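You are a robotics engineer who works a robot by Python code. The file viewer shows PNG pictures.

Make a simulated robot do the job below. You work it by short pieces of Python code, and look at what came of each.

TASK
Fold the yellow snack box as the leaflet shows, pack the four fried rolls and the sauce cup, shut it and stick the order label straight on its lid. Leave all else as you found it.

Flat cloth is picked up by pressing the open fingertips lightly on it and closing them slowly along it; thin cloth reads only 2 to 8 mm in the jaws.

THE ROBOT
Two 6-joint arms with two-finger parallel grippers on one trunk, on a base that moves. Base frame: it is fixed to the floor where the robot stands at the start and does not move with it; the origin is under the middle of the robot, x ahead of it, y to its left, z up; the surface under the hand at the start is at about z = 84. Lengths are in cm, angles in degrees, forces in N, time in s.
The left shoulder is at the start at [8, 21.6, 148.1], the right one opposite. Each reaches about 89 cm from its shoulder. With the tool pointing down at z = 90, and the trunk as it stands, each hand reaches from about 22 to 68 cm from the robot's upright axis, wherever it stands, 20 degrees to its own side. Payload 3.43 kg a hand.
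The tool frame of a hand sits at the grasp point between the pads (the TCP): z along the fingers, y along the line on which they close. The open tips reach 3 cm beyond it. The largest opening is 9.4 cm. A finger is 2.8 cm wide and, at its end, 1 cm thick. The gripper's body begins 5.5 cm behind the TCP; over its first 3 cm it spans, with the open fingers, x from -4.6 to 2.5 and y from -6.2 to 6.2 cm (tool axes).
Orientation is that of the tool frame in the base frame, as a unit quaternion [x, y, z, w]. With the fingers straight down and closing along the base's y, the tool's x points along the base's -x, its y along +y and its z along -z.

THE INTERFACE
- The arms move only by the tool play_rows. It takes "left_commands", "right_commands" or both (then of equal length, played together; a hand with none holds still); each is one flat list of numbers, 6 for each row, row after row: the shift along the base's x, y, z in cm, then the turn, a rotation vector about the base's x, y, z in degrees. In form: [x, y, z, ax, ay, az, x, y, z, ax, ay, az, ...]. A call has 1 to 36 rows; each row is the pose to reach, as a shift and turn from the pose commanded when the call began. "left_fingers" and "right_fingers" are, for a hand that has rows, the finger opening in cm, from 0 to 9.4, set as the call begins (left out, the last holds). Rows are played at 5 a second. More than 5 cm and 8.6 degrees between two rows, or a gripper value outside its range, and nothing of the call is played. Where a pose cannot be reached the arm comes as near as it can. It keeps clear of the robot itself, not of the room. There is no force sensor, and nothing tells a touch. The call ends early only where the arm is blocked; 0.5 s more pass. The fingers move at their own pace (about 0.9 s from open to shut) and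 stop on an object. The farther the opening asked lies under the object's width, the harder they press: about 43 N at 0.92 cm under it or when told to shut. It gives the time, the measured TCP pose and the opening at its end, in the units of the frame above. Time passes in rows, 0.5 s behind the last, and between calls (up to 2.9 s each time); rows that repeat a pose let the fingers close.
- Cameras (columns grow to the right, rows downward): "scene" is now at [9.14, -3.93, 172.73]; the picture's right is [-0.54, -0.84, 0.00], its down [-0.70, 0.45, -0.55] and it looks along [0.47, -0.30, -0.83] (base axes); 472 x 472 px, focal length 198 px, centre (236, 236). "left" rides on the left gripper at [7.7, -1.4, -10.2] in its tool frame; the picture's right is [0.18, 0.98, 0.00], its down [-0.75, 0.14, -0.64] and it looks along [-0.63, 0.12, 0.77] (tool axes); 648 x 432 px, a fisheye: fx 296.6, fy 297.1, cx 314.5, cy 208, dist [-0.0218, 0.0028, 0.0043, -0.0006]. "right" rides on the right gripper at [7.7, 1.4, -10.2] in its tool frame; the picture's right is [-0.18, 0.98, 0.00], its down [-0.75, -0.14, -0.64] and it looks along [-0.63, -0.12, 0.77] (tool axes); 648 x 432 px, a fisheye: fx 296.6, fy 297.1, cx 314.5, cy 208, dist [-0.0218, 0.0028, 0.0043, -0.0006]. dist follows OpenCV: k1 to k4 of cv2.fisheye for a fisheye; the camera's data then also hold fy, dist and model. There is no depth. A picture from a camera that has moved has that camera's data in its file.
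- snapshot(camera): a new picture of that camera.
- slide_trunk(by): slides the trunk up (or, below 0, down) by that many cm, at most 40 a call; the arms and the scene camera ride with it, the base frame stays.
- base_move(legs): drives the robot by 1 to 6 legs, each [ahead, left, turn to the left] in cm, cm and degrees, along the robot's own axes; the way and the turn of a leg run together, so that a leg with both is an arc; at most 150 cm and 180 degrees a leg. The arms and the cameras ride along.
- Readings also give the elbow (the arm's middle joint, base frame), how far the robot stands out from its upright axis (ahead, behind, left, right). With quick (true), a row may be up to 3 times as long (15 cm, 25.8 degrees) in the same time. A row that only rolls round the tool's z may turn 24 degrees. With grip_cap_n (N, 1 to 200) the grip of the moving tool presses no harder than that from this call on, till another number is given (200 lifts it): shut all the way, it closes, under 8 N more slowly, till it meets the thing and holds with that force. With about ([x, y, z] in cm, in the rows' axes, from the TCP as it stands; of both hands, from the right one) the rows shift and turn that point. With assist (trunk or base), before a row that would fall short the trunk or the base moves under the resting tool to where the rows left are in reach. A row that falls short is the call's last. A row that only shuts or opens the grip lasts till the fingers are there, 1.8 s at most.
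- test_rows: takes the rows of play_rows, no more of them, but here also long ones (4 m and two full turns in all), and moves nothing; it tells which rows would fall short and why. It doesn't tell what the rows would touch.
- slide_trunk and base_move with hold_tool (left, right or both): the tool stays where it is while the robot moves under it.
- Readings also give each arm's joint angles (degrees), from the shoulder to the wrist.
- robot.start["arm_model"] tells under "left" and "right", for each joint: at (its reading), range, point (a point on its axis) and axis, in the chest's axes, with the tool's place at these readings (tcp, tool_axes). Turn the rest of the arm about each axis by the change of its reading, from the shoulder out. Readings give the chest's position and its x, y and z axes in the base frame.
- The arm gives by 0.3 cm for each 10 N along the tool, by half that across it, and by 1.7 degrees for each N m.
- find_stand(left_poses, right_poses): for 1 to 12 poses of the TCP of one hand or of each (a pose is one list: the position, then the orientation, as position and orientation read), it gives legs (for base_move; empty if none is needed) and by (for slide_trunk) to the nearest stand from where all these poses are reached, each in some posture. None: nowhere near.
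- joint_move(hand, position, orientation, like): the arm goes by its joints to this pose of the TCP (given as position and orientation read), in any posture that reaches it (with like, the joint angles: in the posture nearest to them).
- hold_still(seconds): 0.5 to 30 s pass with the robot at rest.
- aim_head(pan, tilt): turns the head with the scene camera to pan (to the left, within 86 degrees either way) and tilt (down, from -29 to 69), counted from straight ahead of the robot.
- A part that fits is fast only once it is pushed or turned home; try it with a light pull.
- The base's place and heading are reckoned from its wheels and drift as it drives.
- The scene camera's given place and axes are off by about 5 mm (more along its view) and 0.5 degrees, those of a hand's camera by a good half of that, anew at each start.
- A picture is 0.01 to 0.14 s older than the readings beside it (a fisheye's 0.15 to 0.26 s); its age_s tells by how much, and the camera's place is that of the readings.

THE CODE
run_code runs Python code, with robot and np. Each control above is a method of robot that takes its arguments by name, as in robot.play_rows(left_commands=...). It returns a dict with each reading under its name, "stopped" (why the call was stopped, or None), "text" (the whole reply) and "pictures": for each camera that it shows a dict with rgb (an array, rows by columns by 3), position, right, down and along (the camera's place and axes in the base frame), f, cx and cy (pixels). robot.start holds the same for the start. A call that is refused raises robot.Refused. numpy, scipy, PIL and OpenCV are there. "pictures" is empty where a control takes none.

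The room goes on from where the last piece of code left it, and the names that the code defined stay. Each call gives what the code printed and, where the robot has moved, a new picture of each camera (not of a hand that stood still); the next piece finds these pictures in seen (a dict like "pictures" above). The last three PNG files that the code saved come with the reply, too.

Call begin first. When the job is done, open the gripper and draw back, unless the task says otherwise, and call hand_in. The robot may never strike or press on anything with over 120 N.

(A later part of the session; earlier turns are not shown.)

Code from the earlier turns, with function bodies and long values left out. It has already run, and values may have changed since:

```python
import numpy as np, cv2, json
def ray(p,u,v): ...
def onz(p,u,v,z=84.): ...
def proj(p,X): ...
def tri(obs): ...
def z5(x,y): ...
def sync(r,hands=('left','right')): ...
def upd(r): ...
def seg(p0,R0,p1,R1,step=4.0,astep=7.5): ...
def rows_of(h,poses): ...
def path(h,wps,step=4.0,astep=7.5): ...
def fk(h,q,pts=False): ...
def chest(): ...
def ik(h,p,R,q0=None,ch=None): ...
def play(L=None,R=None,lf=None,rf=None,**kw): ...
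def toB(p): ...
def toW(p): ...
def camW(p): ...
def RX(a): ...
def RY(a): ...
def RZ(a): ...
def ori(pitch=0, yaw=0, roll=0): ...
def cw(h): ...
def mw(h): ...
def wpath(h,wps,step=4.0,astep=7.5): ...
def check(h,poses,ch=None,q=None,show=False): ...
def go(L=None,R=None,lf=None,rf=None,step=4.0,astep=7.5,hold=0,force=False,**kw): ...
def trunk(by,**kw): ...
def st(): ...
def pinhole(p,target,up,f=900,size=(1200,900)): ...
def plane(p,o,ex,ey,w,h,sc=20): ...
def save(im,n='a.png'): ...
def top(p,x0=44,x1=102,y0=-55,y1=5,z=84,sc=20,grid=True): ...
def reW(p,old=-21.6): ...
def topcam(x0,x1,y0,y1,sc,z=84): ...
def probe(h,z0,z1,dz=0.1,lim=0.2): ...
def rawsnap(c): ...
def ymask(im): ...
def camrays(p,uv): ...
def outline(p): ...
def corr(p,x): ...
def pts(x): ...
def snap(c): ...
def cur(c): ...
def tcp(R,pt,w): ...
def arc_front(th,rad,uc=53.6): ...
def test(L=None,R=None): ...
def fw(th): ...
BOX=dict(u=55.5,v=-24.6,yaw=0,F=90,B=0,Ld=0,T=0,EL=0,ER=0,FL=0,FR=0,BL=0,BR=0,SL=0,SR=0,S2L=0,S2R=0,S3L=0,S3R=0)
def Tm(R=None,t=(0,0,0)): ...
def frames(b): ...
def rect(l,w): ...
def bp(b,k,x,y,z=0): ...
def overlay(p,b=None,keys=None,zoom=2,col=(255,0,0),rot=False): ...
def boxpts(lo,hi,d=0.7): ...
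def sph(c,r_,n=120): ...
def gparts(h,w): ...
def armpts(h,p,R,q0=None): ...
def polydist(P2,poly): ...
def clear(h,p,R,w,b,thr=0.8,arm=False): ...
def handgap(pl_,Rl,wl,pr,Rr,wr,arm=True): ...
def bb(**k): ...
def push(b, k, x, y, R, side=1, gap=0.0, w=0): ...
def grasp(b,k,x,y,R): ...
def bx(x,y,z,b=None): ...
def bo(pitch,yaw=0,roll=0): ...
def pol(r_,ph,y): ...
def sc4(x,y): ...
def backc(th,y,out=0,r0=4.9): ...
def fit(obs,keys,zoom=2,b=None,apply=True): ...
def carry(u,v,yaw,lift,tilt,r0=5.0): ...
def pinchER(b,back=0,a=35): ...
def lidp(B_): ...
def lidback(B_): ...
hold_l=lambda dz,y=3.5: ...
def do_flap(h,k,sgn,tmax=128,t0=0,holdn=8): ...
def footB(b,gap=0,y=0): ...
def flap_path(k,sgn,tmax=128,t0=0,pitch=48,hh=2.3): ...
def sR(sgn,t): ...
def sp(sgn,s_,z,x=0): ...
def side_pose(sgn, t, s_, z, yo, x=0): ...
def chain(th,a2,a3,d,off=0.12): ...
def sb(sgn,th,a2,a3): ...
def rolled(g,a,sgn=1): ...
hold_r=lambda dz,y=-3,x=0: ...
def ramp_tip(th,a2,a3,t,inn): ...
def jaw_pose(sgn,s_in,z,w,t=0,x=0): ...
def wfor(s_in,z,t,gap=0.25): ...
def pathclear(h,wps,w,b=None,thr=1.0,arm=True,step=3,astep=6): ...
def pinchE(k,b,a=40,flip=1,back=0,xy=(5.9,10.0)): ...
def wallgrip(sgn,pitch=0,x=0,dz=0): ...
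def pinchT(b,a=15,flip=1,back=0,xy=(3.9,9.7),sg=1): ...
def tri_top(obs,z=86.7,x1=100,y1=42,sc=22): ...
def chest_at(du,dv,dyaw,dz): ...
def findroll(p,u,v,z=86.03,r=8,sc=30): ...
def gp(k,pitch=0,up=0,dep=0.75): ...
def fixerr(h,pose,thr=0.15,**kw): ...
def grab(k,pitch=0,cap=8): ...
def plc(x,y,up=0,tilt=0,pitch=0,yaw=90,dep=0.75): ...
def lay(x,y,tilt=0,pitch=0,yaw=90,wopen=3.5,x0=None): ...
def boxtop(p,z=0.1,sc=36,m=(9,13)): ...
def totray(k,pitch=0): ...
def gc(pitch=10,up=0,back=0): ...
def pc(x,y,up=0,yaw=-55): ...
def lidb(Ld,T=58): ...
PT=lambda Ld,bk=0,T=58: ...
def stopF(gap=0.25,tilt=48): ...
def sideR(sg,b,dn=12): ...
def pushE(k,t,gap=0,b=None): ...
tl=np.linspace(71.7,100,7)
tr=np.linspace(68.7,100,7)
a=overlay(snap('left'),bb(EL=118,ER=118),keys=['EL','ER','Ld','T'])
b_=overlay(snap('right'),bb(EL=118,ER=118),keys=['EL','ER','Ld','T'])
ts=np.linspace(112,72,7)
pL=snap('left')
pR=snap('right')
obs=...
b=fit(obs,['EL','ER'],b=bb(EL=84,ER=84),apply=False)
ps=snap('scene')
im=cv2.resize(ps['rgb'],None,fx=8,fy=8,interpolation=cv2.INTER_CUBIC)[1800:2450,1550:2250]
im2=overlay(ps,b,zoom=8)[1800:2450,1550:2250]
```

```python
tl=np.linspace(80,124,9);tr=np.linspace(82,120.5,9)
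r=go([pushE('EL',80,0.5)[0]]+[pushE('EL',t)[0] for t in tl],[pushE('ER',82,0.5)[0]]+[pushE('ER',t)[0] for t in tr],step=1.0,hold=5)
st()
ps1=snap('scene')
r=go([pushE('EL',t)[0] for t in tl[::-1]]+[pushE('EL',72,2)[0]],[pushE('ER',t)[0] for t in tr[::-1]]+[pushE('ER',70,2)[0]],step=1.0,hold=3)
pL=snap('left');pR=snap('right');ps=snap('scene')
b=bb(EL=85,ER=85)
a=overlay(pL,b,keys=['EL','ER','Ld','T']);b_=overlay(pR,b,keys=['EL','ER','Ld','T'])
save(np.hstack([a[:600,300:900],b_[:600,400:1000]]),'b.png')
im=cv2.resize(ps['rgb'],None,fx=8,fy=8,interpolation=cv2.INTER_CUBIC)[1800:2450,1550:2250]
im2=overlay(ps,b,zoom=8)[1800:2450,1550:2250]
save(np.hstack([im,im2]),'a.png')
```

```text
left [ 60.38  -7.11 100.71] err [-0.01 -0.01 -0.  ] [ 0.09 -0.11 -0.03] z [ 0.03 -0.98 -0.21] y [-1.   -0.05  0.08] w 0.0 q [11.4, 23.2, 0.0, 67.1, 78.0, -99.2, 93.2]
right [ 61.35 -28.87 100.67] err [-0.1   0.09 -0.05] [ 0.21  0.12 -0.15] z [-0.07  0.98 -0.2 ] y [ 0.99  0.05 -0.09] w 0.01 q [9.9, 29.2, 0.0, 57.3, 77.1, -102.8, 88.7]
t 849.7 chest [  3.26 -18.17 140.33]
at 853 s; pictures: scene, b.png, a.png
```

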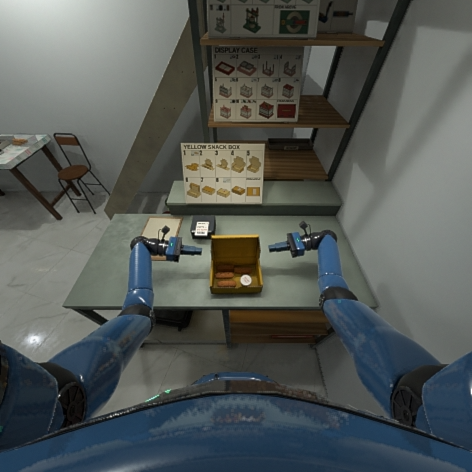

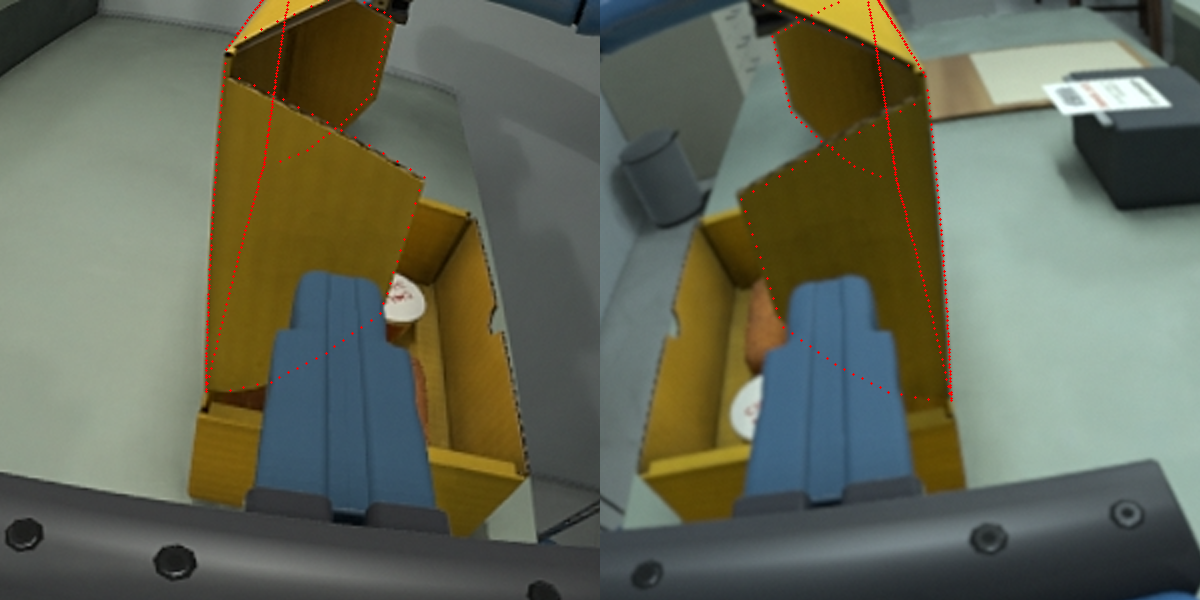

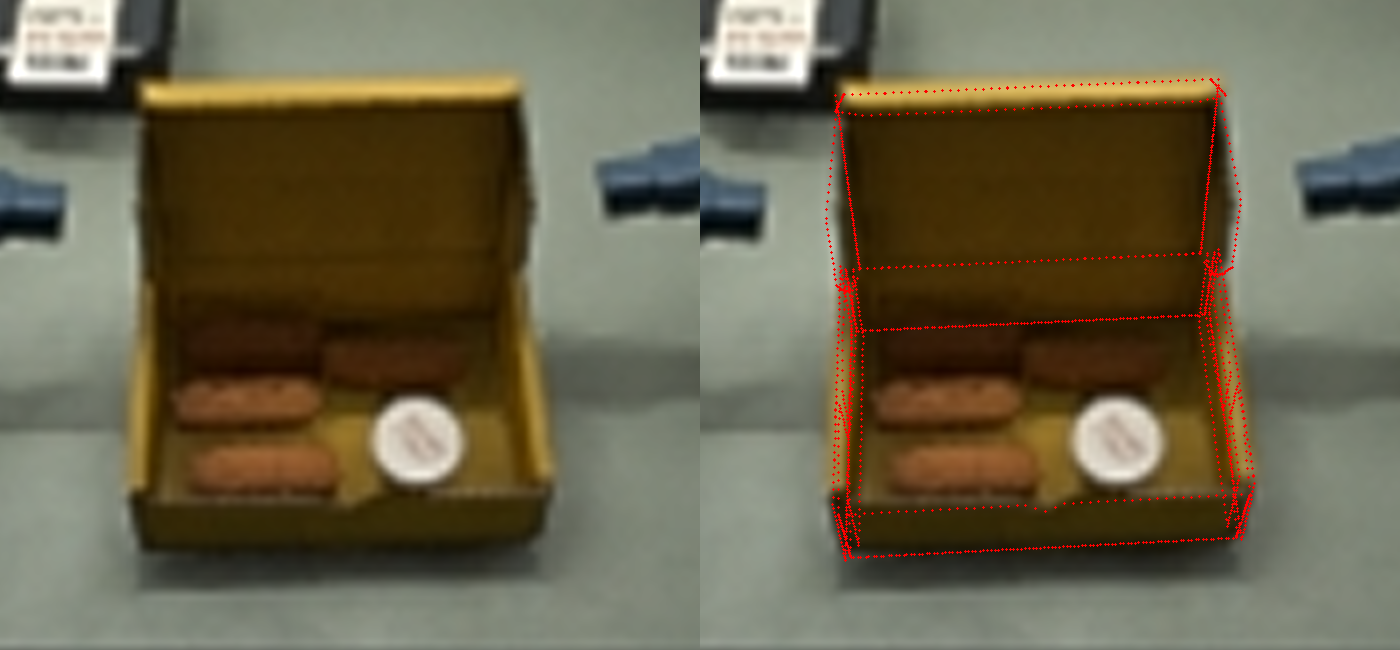

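```python
BOX.update(EL=86,ER=86,Ld=-5.5)
def lidb(Ld,T=55): return bb(Ld=Ld,T=T,EL=87,ER=87)
def stopF2(gap=0.25,tilt=55,y=-9.7,z=1.9):
    R_=bo(tilt,90,180);return (tcp(R_,[0,0,3],bx(-7.6-1.0-gap,y,z)),R_)
for tilt in (48,55,62):
    s=stopF2(tilt=tilt)
    wp=[(cw('right')[0]+[-6,-3,0],cw('right')[1]),(s[0]+[-2,-5,7],s[1]),(s[0]+[-1.5,-.5,.5],s[1]),s]
    print(tilt,s[0].round(1),check('right',wpath('right',wp)),pathclear('right',wp,0,thr=1.2),[clear('right',*s,0,lidb(L),2.5,True) for L in (30,65)])
for L in (-5.5,20,45,60,65,70):
    p=PT(L,0,55);print(L,p[0].round(1),clear('left',*p,0.2,lidb(L),0.8,True),handgap(*p,0.2,*stopF2(),0))
for w in (1.5,2,3):
    print(w,clear('left',*PT(-5.5,0,55),w,lidb(-5.5),0.8),clear('left',*PT(65,0,55),w,lidb(65),0.8))
print(PT(-5.5,5,55)[0],PT(-5.5,5,55)[1].as_matrix().round(2),cw('left')[1].as_matrix().round(2))
```

```text
48 [ 49.2 -30.5  88.1] (np.float64(4.5443525830563585e-05), np.float64(9.529391205688775), array([  8.67,   5.96,   0.  ,  85.43,  47.57, -99.64,  83.13])) {'f+:base': 1.0, 'f+:F': 0.2, 'f+:FR': 0.2, 'f+:SR': 0.3, 'f+:S3R': 1.0, 'f+:table': 1.0, 'f-:F': 1.2, 'f-:FR': 1.2, 'f-:table': 1.0} [{'f+:base': 1.0, 'f+:F': 0.2, 'f+:FR': 0.2, 'f+:SR': 0.3, 'f+:S2R': 1.6, 'f+:S3R': 1.0, 'f+:table': 1.0, 'f-:base': 1.8, 'f-:F': 1.2, 'f-:FR': 1.2, 'f-:SR': 1.5, 'f-:S2R': 2.4, 'f-:S3R': 2.0, 'f-:table': 1.0}, {'f+:base': 1.0, 'f+:F': 0.2, 'f+:FR': 0.2, 'f+:ER': 2.3, 'f+:SR': 0.3, 'f+:S2R': 1.6, 'f+:S3R': 1.0, 'f+:table': 1.0, 'f-:base': 1.8, 'f-:F': 1.2, 'f-:FR': 1.2, 'f-:SR': 1.5, 'f-:S2R': 2.4, 'f-:S3R': 2.0, 'f-:table': 1.0}]
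55 [ 49.2 -30.7  87.8] (np.float64(5.0985399878560115e-05), np.float64(9.529391205688775), array([ 11.19,   7.11,   0.  ,  79.94,  53.71, -99.91,  79.28])) {'f+:base': 0.9, 'f+:F': 0.2, 'f+:FR': 0.2, 'f+:SR': 0.5, 'f+:S3R': 1.0, 'f+:table': 0.9, 'f-:table': 0.9} [{'f+:base': 0.9, 'f+:F': 0.2, 'f+:FR': 0.2, 'f+:SR': 0.5, 'f+:S2R': 2.0, 'f+:S3R': 1.0, 'f+:table': 0.9, 'f-:base': 1.8, 'f-:F': 1.2, 'f-:FR': 1.2, 'f-:SR': 1.5, 'f-:S3R': 2.0, 'f-:table': 0.9}, {'f+:base': 0.9, 'f+:F': 0.2, 'f+:FR': 0.2, 'f+:SR': 0.5, 'f+:S2R': 2.0, 'f+:S3R': 1.0, 'f+:table': 0.9, 'f-:base': 1.8, 'f-:F': 1.2, 'f-:FR': 1.2, 'f-:SR': 1.5, 'f-:S3R': 2.0, 'f-:table': 0.9}]
62 [ 49.3 -30.9  87.5] (np.float64(3.569407607336765e-05), np.float64(9.529391205688775), array([  13.27,    8.68,    0.  ,   73.45,   59.51, -100.48,   75.18])) {'f+:base': 0.9, 'f+:F': 0.2, 'f+:FR': 0.2, 'f+:SR': 0.5, 'f+:S3R': 1.0, 'f+:table': 0.8, 'f-:table': 0.8} [{'f+:base': 0.9, 'f+:F': 0.2, 'f+:FR': 0.2, 'f+:SR': 0.5, 'f+:S2R': 2.4, 'f+:S3R': 1.0, 'f+:table': 0.8, 'f-:base': 1.8, 'f-:F': 1.2, 'f-:FR': 1.2, 'f-:SR': 1.5, 'f-:S3R': 2.0, 'f-:table': 0.8, 'body:table': 2.4}, {'f+:base': 0.9, 'f+:F': 0.2, 'f+:FR': 0.2, 'f+:SR': 0.5, 'f+:S2R': 2.4, 'f+:S3R': 1.0, 'f+:table': 0.8, 'f-:base': 1.8, 'f-:F': 1.2, 'f-:FR': 1.2, 'f-:SR': 1.5, 'f-:S3R': 2.0, 'f-:table': 0.8, 'body:table': 2.4}]
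-5.5 [ 61.7  -8.  107.6] {'f+:T': -0.0, 'f-:T': -0.0} 23.8
20 [ 54.8  -8.4 105. ] {'f+:T': -0.0, 'f-:T': -0.0} 21.3
45 [49.7 -8.6 99.8] {'f+:T': -0.0, 'f-:T': -0.0} 19.3
60 [47.9 -8.7 95.8] {'f+:T': -0.0, 'f-:T': -0.0} 17.2
65 [47.5 -8.7 94.4] {'f+:T': -0.0, 'f-:T': -0.0} 16.6
70 [47.3 -8.8 93. ] {'f+:T': -0.0, 'f-:T': -0.0} 16.2
1.5 {'f+:T': 0.6, 'f-:T': 0.6} {'f+:T': 0.6, 'f-:T': 0.6}
2 {} {}
3 {} {}
[ 60.78  -3.12 108.14] [[-0.75 -0.64  0.19]
 [-0.21 -0.03 -0.98]
 [ 0.63 -0.77 -0.11]] [[ 0.1  -0.99  0.03]
 [-0.2  -0.05 -0.98]
 [ 0.97  0.09 -0.21]]
at 853 s; pictures: none, as the robot has not moved
```

```python
s=stopF2(tilt=55)
wpR=[(cw('right')[0]+[-6,-3,0],cw('right')[1]),(s[0]+[-2,-5,7],s[1]),(s[0]+[-1.5,-.5,.5],s[1])]
p5=PT(-5.5,5,55)
wpL=[(cw('left')[0]+[0,2,4],cw('left')[1]),(p5[0]+[0,2,0],p5[1]),p5]
print(pathclear('left',wpL,3,thr=1.5))
r=go(wpL,wpR,lf=3.0,hold=2)
r=robot.hold_still(seconds=0.7);upd(r)
st()
pL=snap('left');pR=snap('right')
save(overlay(pL),'a.png');save(overlay(pR),'b.png')
```

```text
{}
left [ 60.8   -3.   108.05] err [ 0.01  0.12 -0.09] [ 0.12  0.14 -0.19] z [ 0.18 -0.98 -0.11] y [-0.64 -0.03 -0.77] w 3.0 q [16.7, 20.3, 0.0, 81.4, 84.8, -97.1, 50.2]
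right [ 47.73 -30.89  88.49] err [-0.02  0.3   0.22] [ 0.12 -0.05 -0.14] z [-0.04  0.82 -0.57] y [1.   0.05 0.  ] w 0.01 q [11.8, 4.5, 0.0, 84.4, 54.0, -101.3, 80.5]
t 856.6 chest [  3.26 -18.16 140.33]
at 857 s; pictures: scene, right, left, a.png, b.png
```

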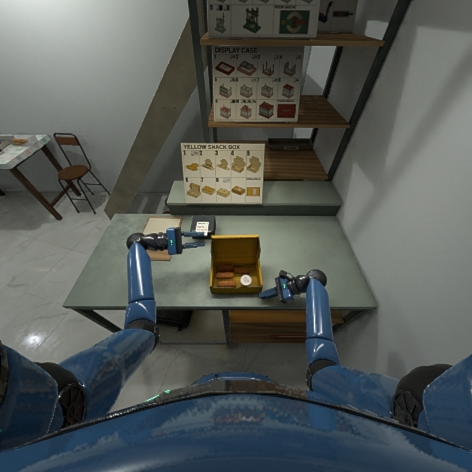

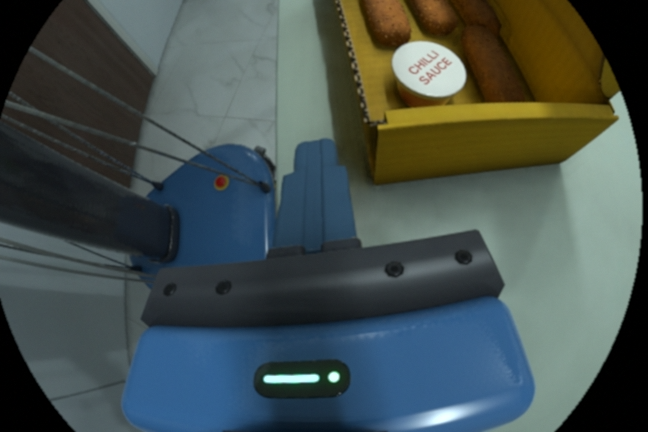

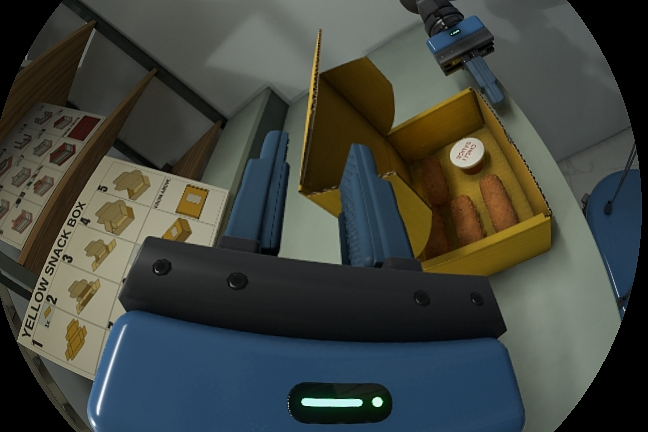

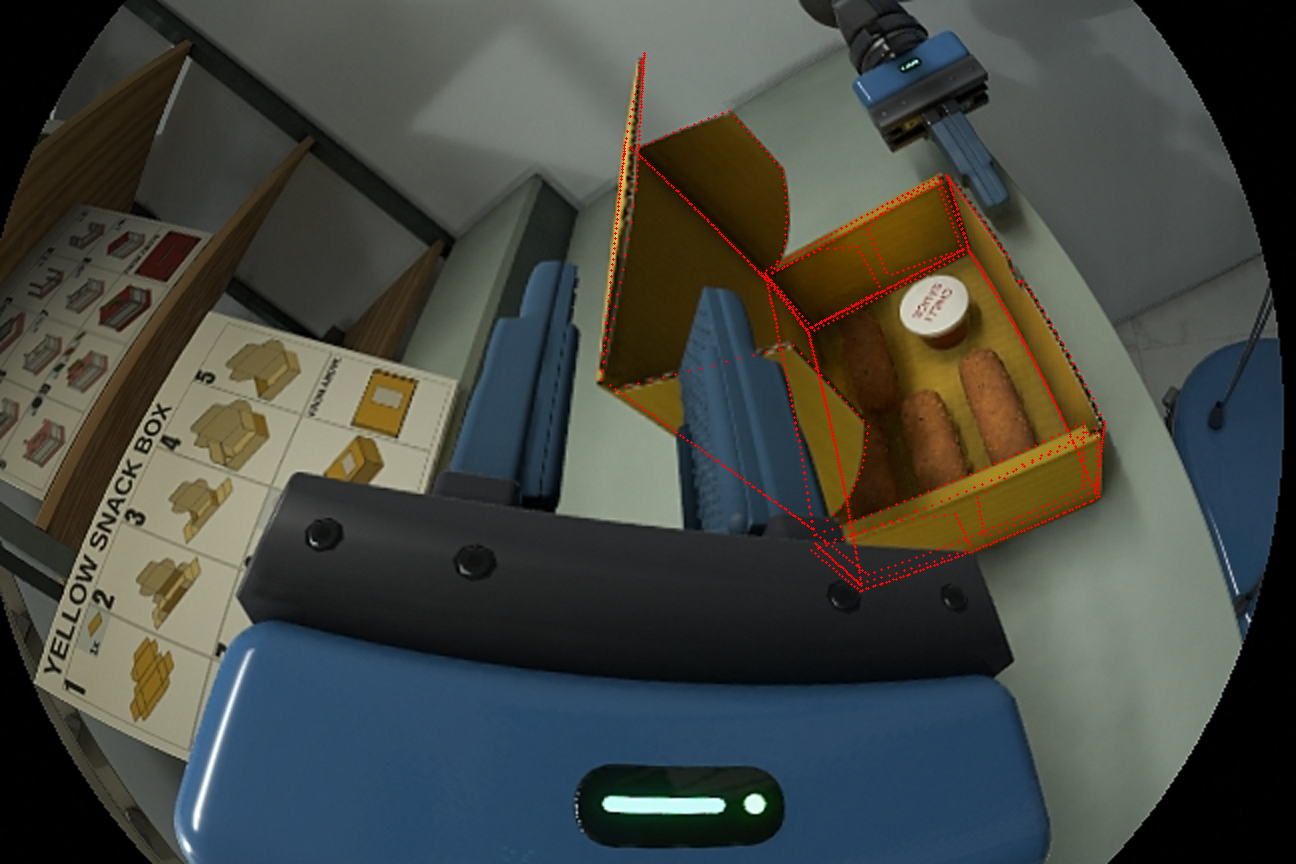

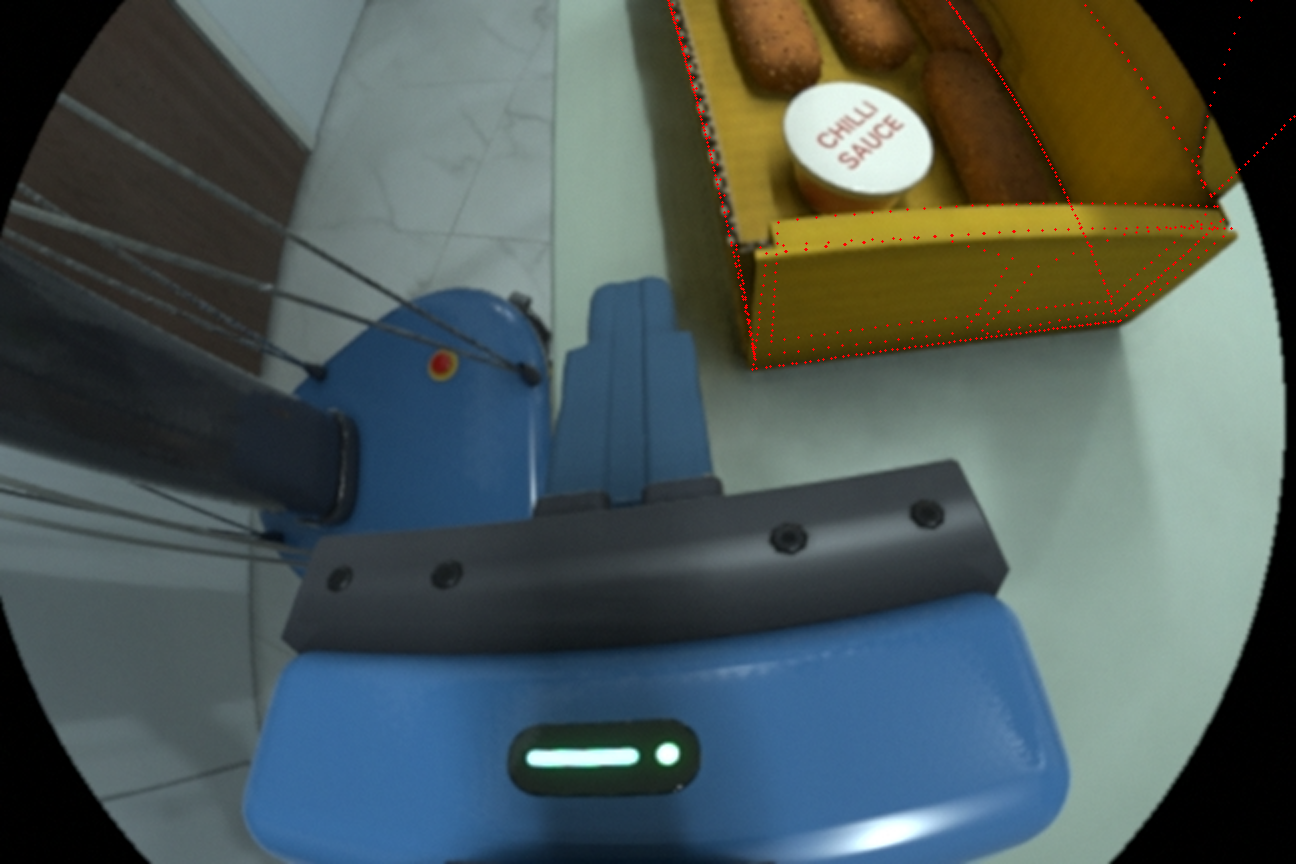

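```python
s=stopF2(tilt=55,gap=0.15)
r=go([PT(-5.5,0,54.5)],[s],step=1.5,hold=2)
r=go([PT(-5.5,0,54.5)],None,lf=0,hold=8,grip_cap_n=25)
st()
r=go([PT(L,0,54.5) for L in (0,5,10,15,20)],None,step=1.2,hold=2)
st()
pL=snap('left');pR=snap('right');b=lidb(20,54.5)
save(overlay(pL,b),'a.png');save(overlay(pR,b),'b.png')
```

```text
left [ 61.62  -8.01 107.66] err [-0.12 -0.    0.04] [ 0.3  -0.16 -0.08] z [ 0.18 -0.98 -0.12] y [-0.64 -0.03 -0.77] w 0.2 q [10.6, 19.6, 0.0, 81.8, 83.4, -91.2, 50.7]
right [ 49.26 -30.39  87.95] err [-0.09  0.3   0.18] [ 0.12 -0.05 -0.14] z [-0.04  0.82 -0.57] y [1.   0.05 0.  ] w 0.01 q [10.5, 7.2, 0.0, 80.1, 53.9, -99.3, 80.0]
t 861.1 chest [  3.24 -18.19 140.33]
left [ 54.64  -8.28 104.95] err [-0.14  0.09 -0.1 ] [ 0.31  0.15 -0.03] z [ 0.22 -0.97 -0.05] y [-0.25 -0.01 -0.97] w 0.2 q [12.2, 6.6, 0.0, 92.3, 87.2, -89.9, 23.3]
right [ 49.27 -30.39  87.95] err [-0.08  0.3   0.18] [ 0.12 -0.05 -0.14] z [-0.04  0.82 -0.57] y [1.   0.05 0.  ] w 0.01 q [10.5, 7.2, 0.0, 80.1, 53.9, -99.3, 80.0]
t 863.6 chest [  3.25 -18.2  140.33]
at 864 s; pictures: scene, right, left, a.png, b.png
```

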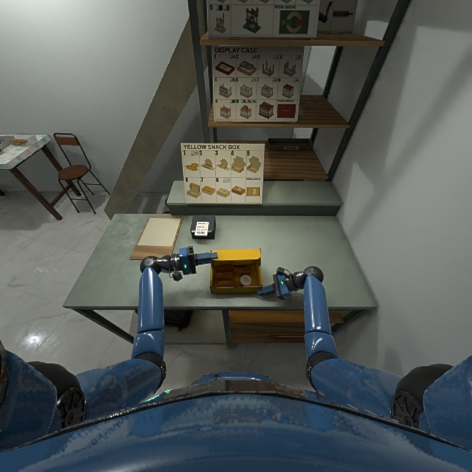

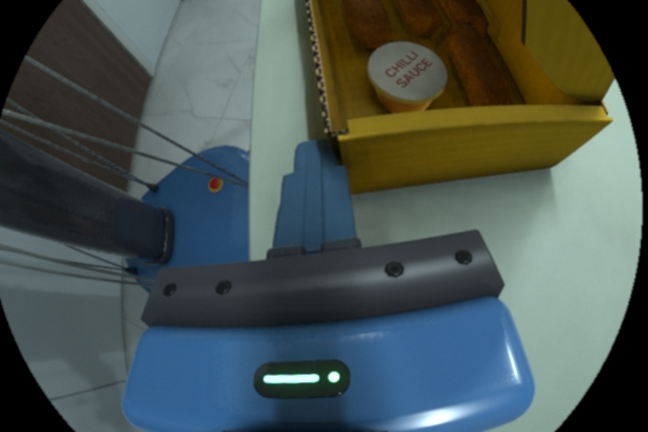

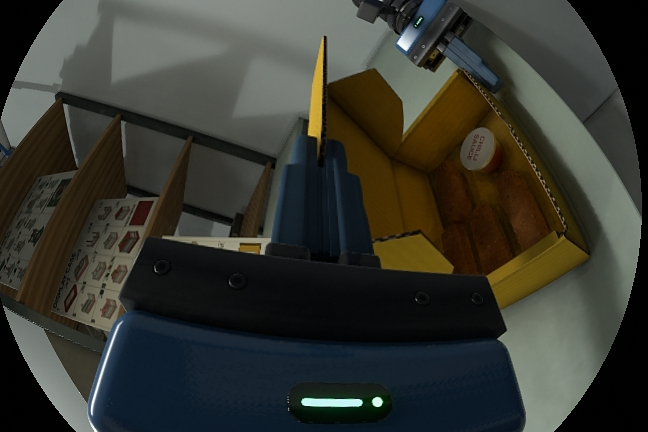

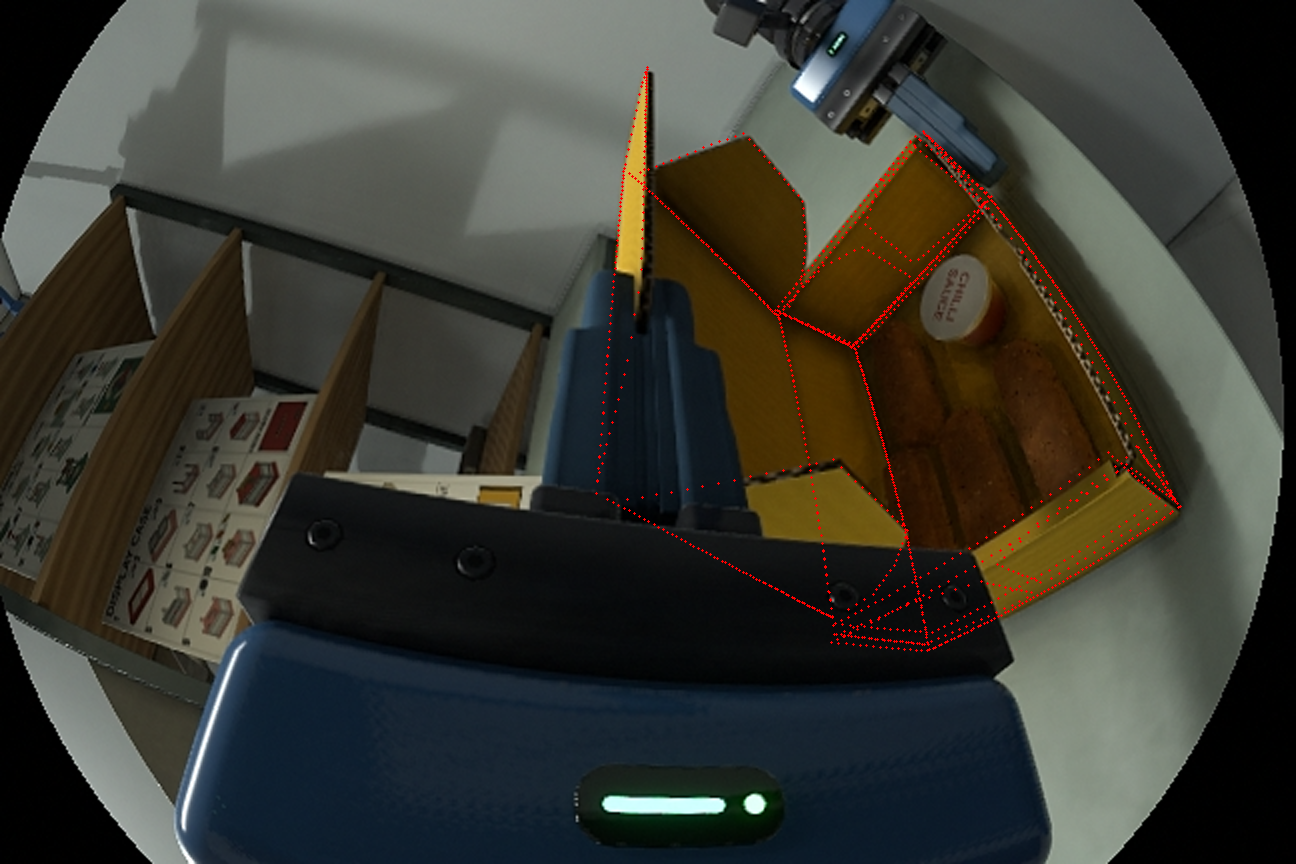

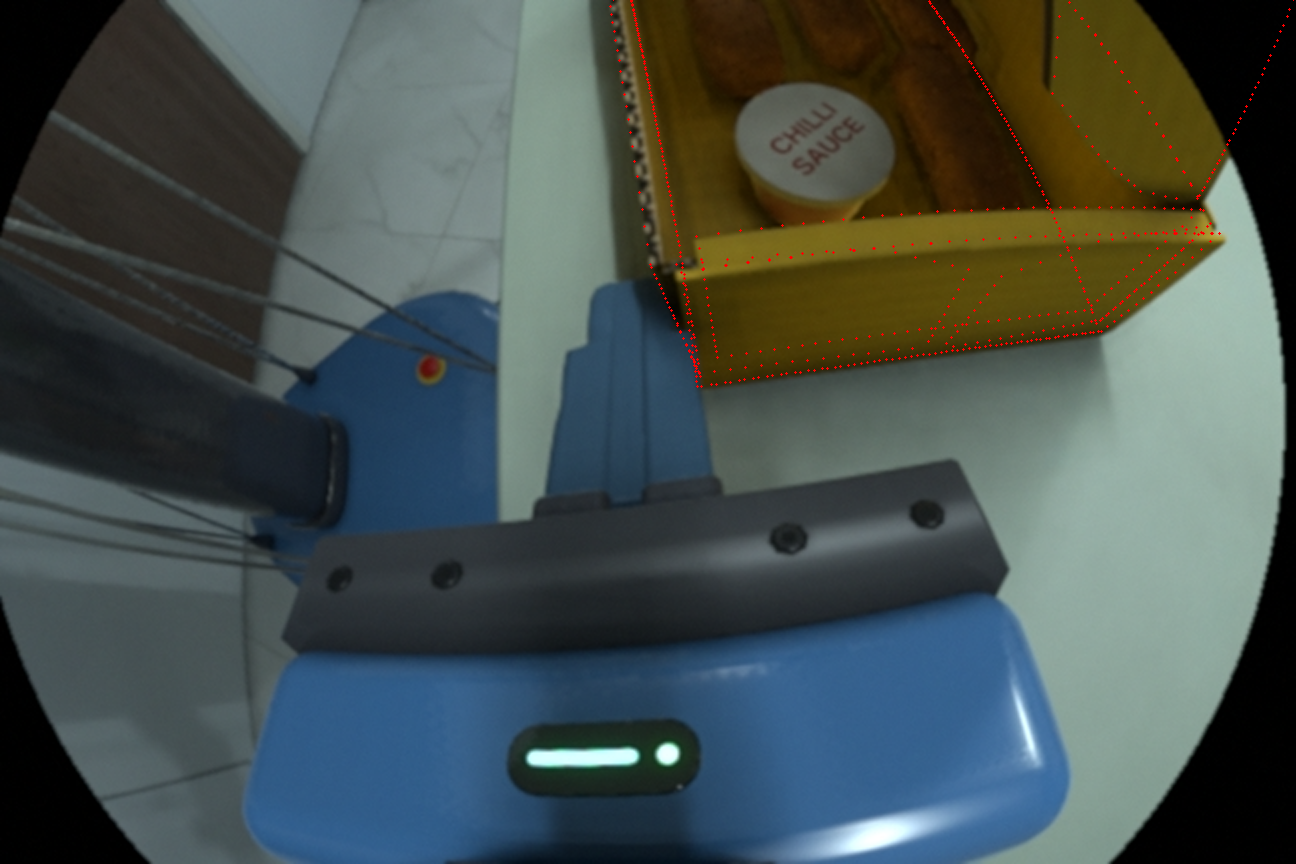

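```python
r=go([PT(L,0,54.5) for L in (22,24,26,28,31)],None,step=1.2,hold=2)
st()
pL=snap('left');pR=snap('right');b=lidb(31,54.5)
save(overlay(pL,b),'a.png');save(overlay(pR,b),'b.png')
```

```text
left [ 52.07  -8.39 103.23] err [-0.2   0.11  0.19] [0.22 0.06 0.56] z [ 0.23 -0.97 -0.01] y [-0.06  0.   -1.  ] w 0.2 q [12.9, 2.2, 0.0, 92.9, 89.1, -89.5, 8.5]
right [ 49.28 -30.38  87.95] err [-0.07  0.31  0.18] [ 0.12 -0.05 -0.14] z [-0.04  0.82 -0.57] y [1.   0.05 0.  ] w 0.01 q [10.5, 7.2, 0.0, 80.1, 53.9, -99.3, 80.0]
t 865.1 chest [  3.28 -18.18 140.33]
at 865 s; pictures: scene, left, a.png, b.png
```

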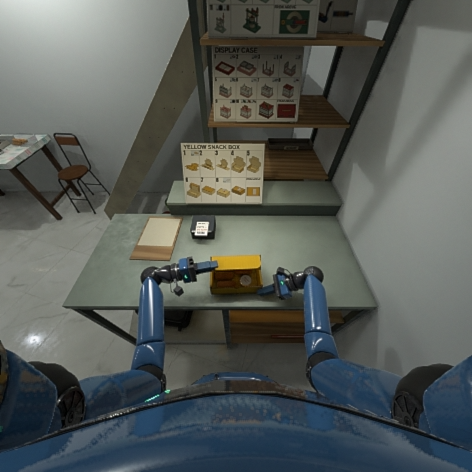

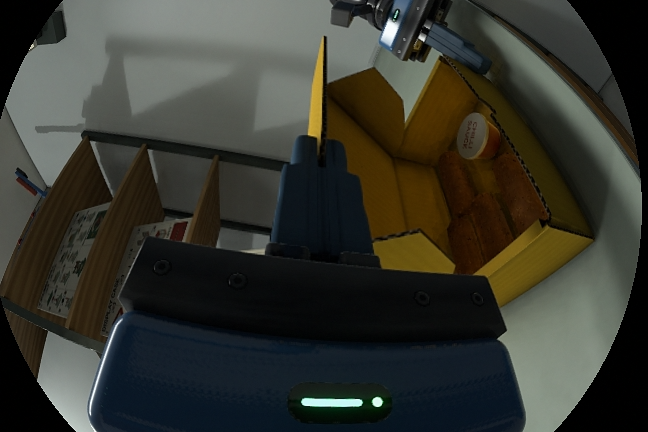

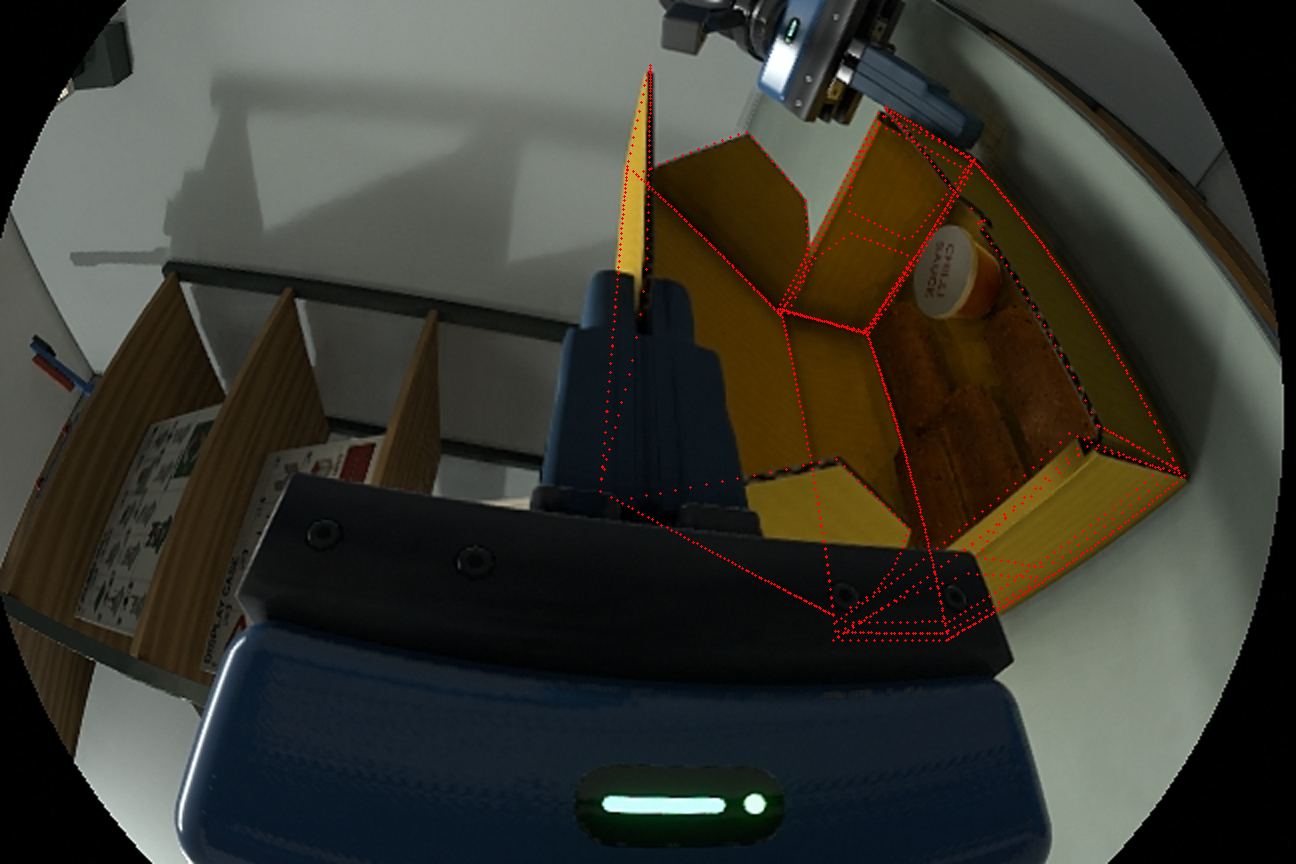

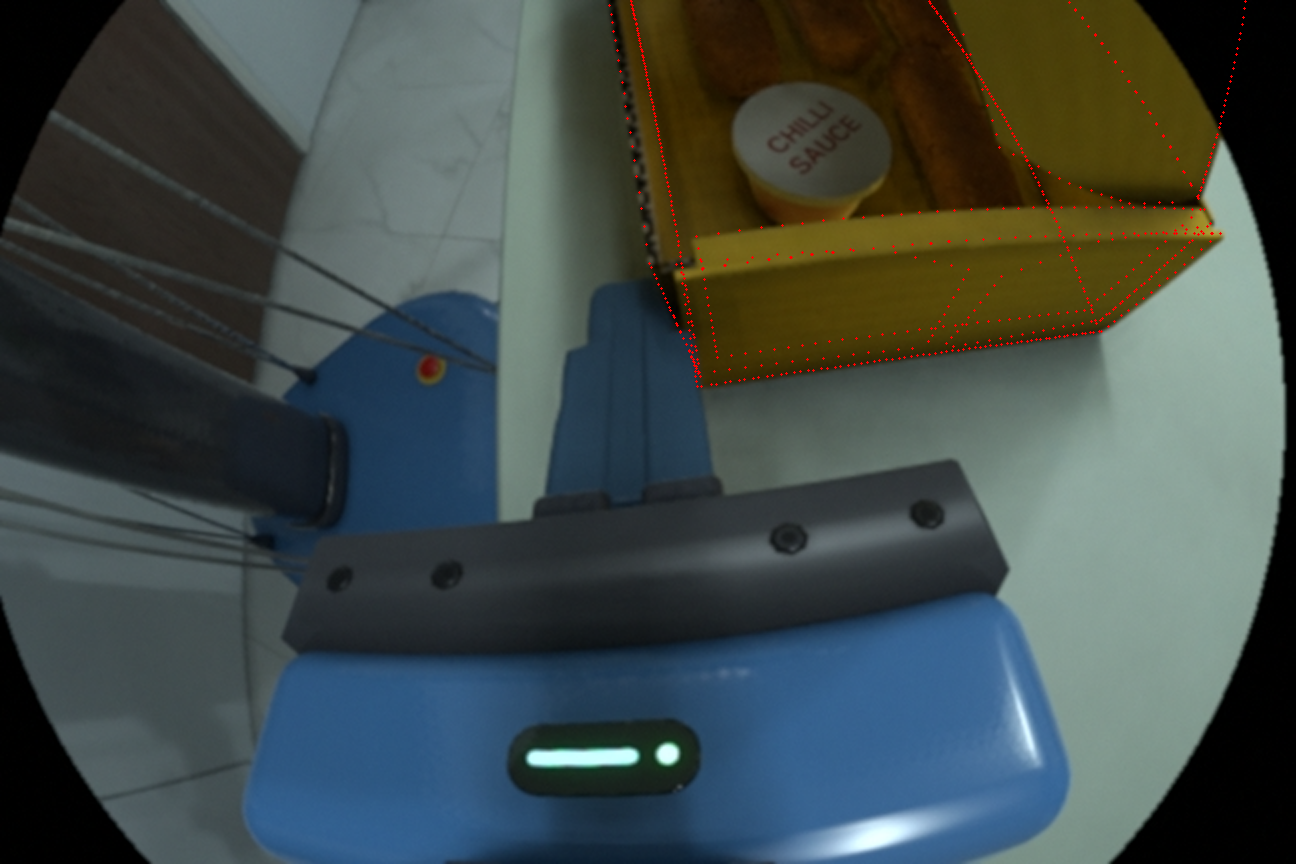

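```python
r=go([PT(L,0,54.5) for L in (34,37,40,43,47)],None,step=1.2,hold=2)
st()
pL=snap('left');pR=snap('right');b=lidb(47,54.5)
save(overlay(pL,b),'a.png');save(overlay(pR,b),'b.png')
```

```text
left [49.19 -8.46 99.4 ] err [-0.2   0.19  0.04] [-0.07  0.1   0.19] z [ 0.22 -0.97  0.04] y [ 0.21  0.01 -0.98] w 0.2 q [13.8, -1.3, 0.0, 88.3, 92.0, -90.8, -15.3]
right [ 49.27 -30.4   87.96] err [-0.08  0.29  0.19] [ 0.12 -0.05 -0.14] z [-0.04  0.82 -0.57] y [1.   0.05 0.  ] w 0.01 q [10.5, 7.2, 0.0, 80.1, 53.9, -99.3, 80.0]
t 866.6 chest [  3.25 -18.2  140.33]
at 867 s; pictures: scene, left, a.png, b.png
```

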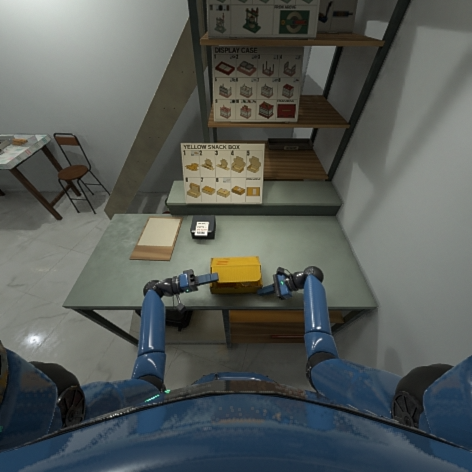

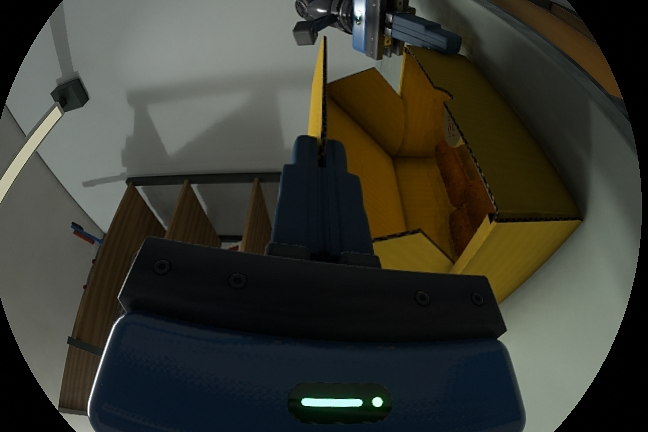

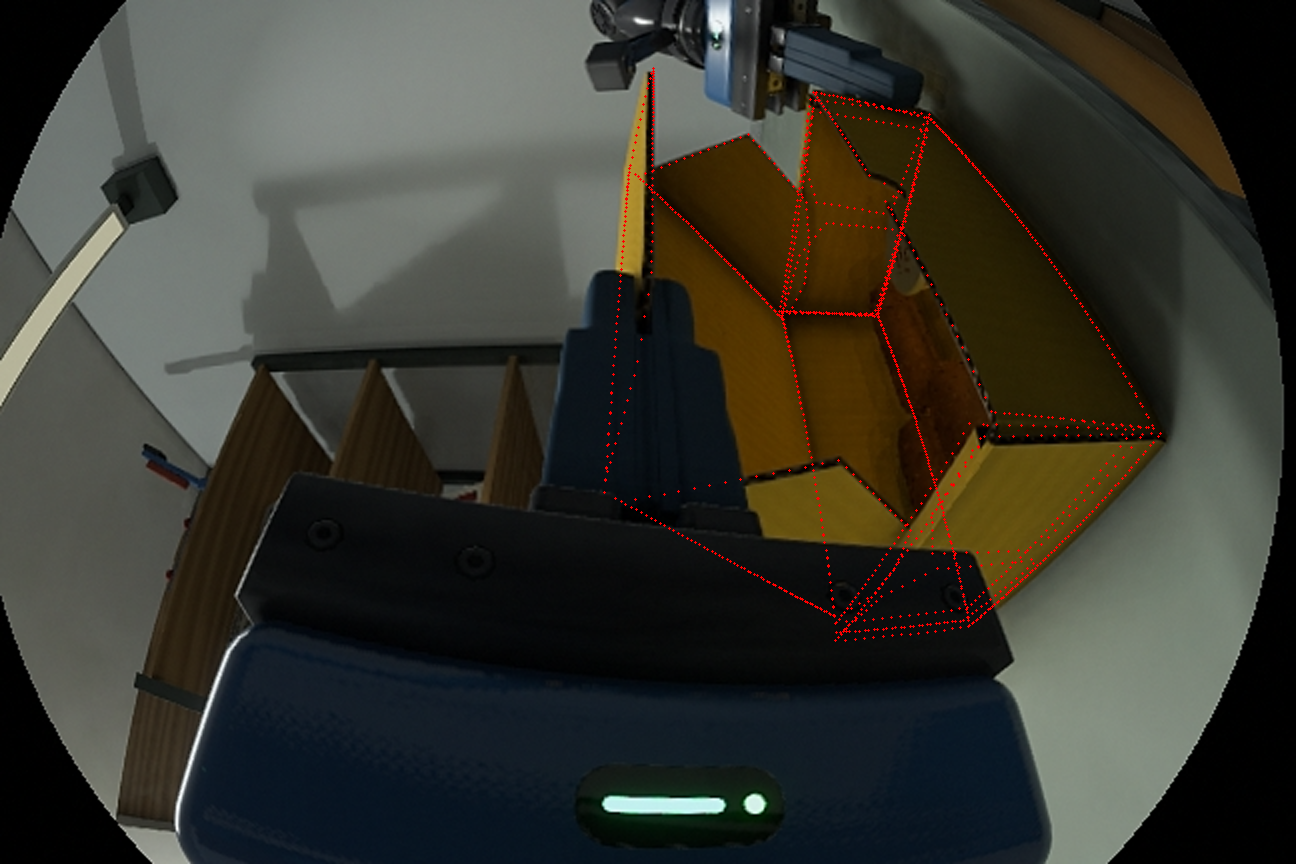

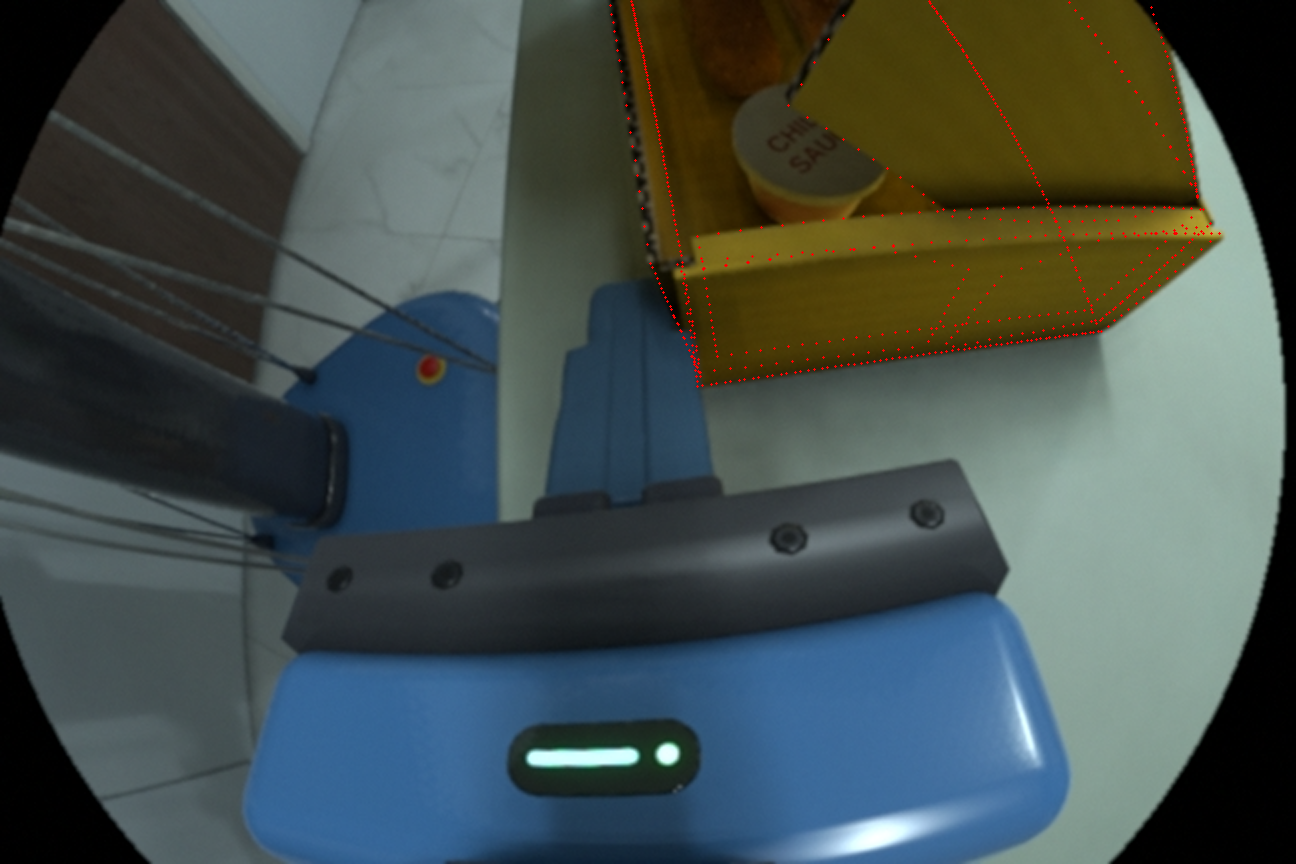

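```python
print(clear('left',*PT(71,0,54.5),0.2,lidb(71,54.5),1.5,True))
r=go([PT(L,0,54.5) for L in (51,55,59,63,67,71)],None,step=1.2,hold=4)
st()
pL=snap('left');pR=snap('right');b=lidb(71,54.5)
save(overlay(pL,b),'a.png');save(overlay(pR,b),'b.png')
```

```text
{'f+:F': 1.1, 'f+:FL': 1.2, 'f+:T': -0.0, 'f+:SL': 1.4, 'f-:T': 0.0}
left [47.04 -8.63 92.65] err [-0.19  0.13 -0.05] [ 0.06 -0.32  0.36] z [ 0.2  -0.98  0.1 ] y [ 0.6   0.04 -0.8 ] w 0.2 q [14.2, 0.4, 0.0, 71.2, 94.8, -94.6, -54.3]
right [ 49.25 -30.38  87.97] err [-0.1   0.31  0.2 ] [ 0.12 -0.05 -0.14] z [-0.04  0.82 -0.57] y [1.   0.05 0.  ] w 0.01 q [10.5, 7.2, 0.0, 80.1, 53.9, -99.3, 80.0]
t 868.7 chest [  3.21 -18.18 140.33]
at 869 s; pictures: scene, left, a.png, b.png
```

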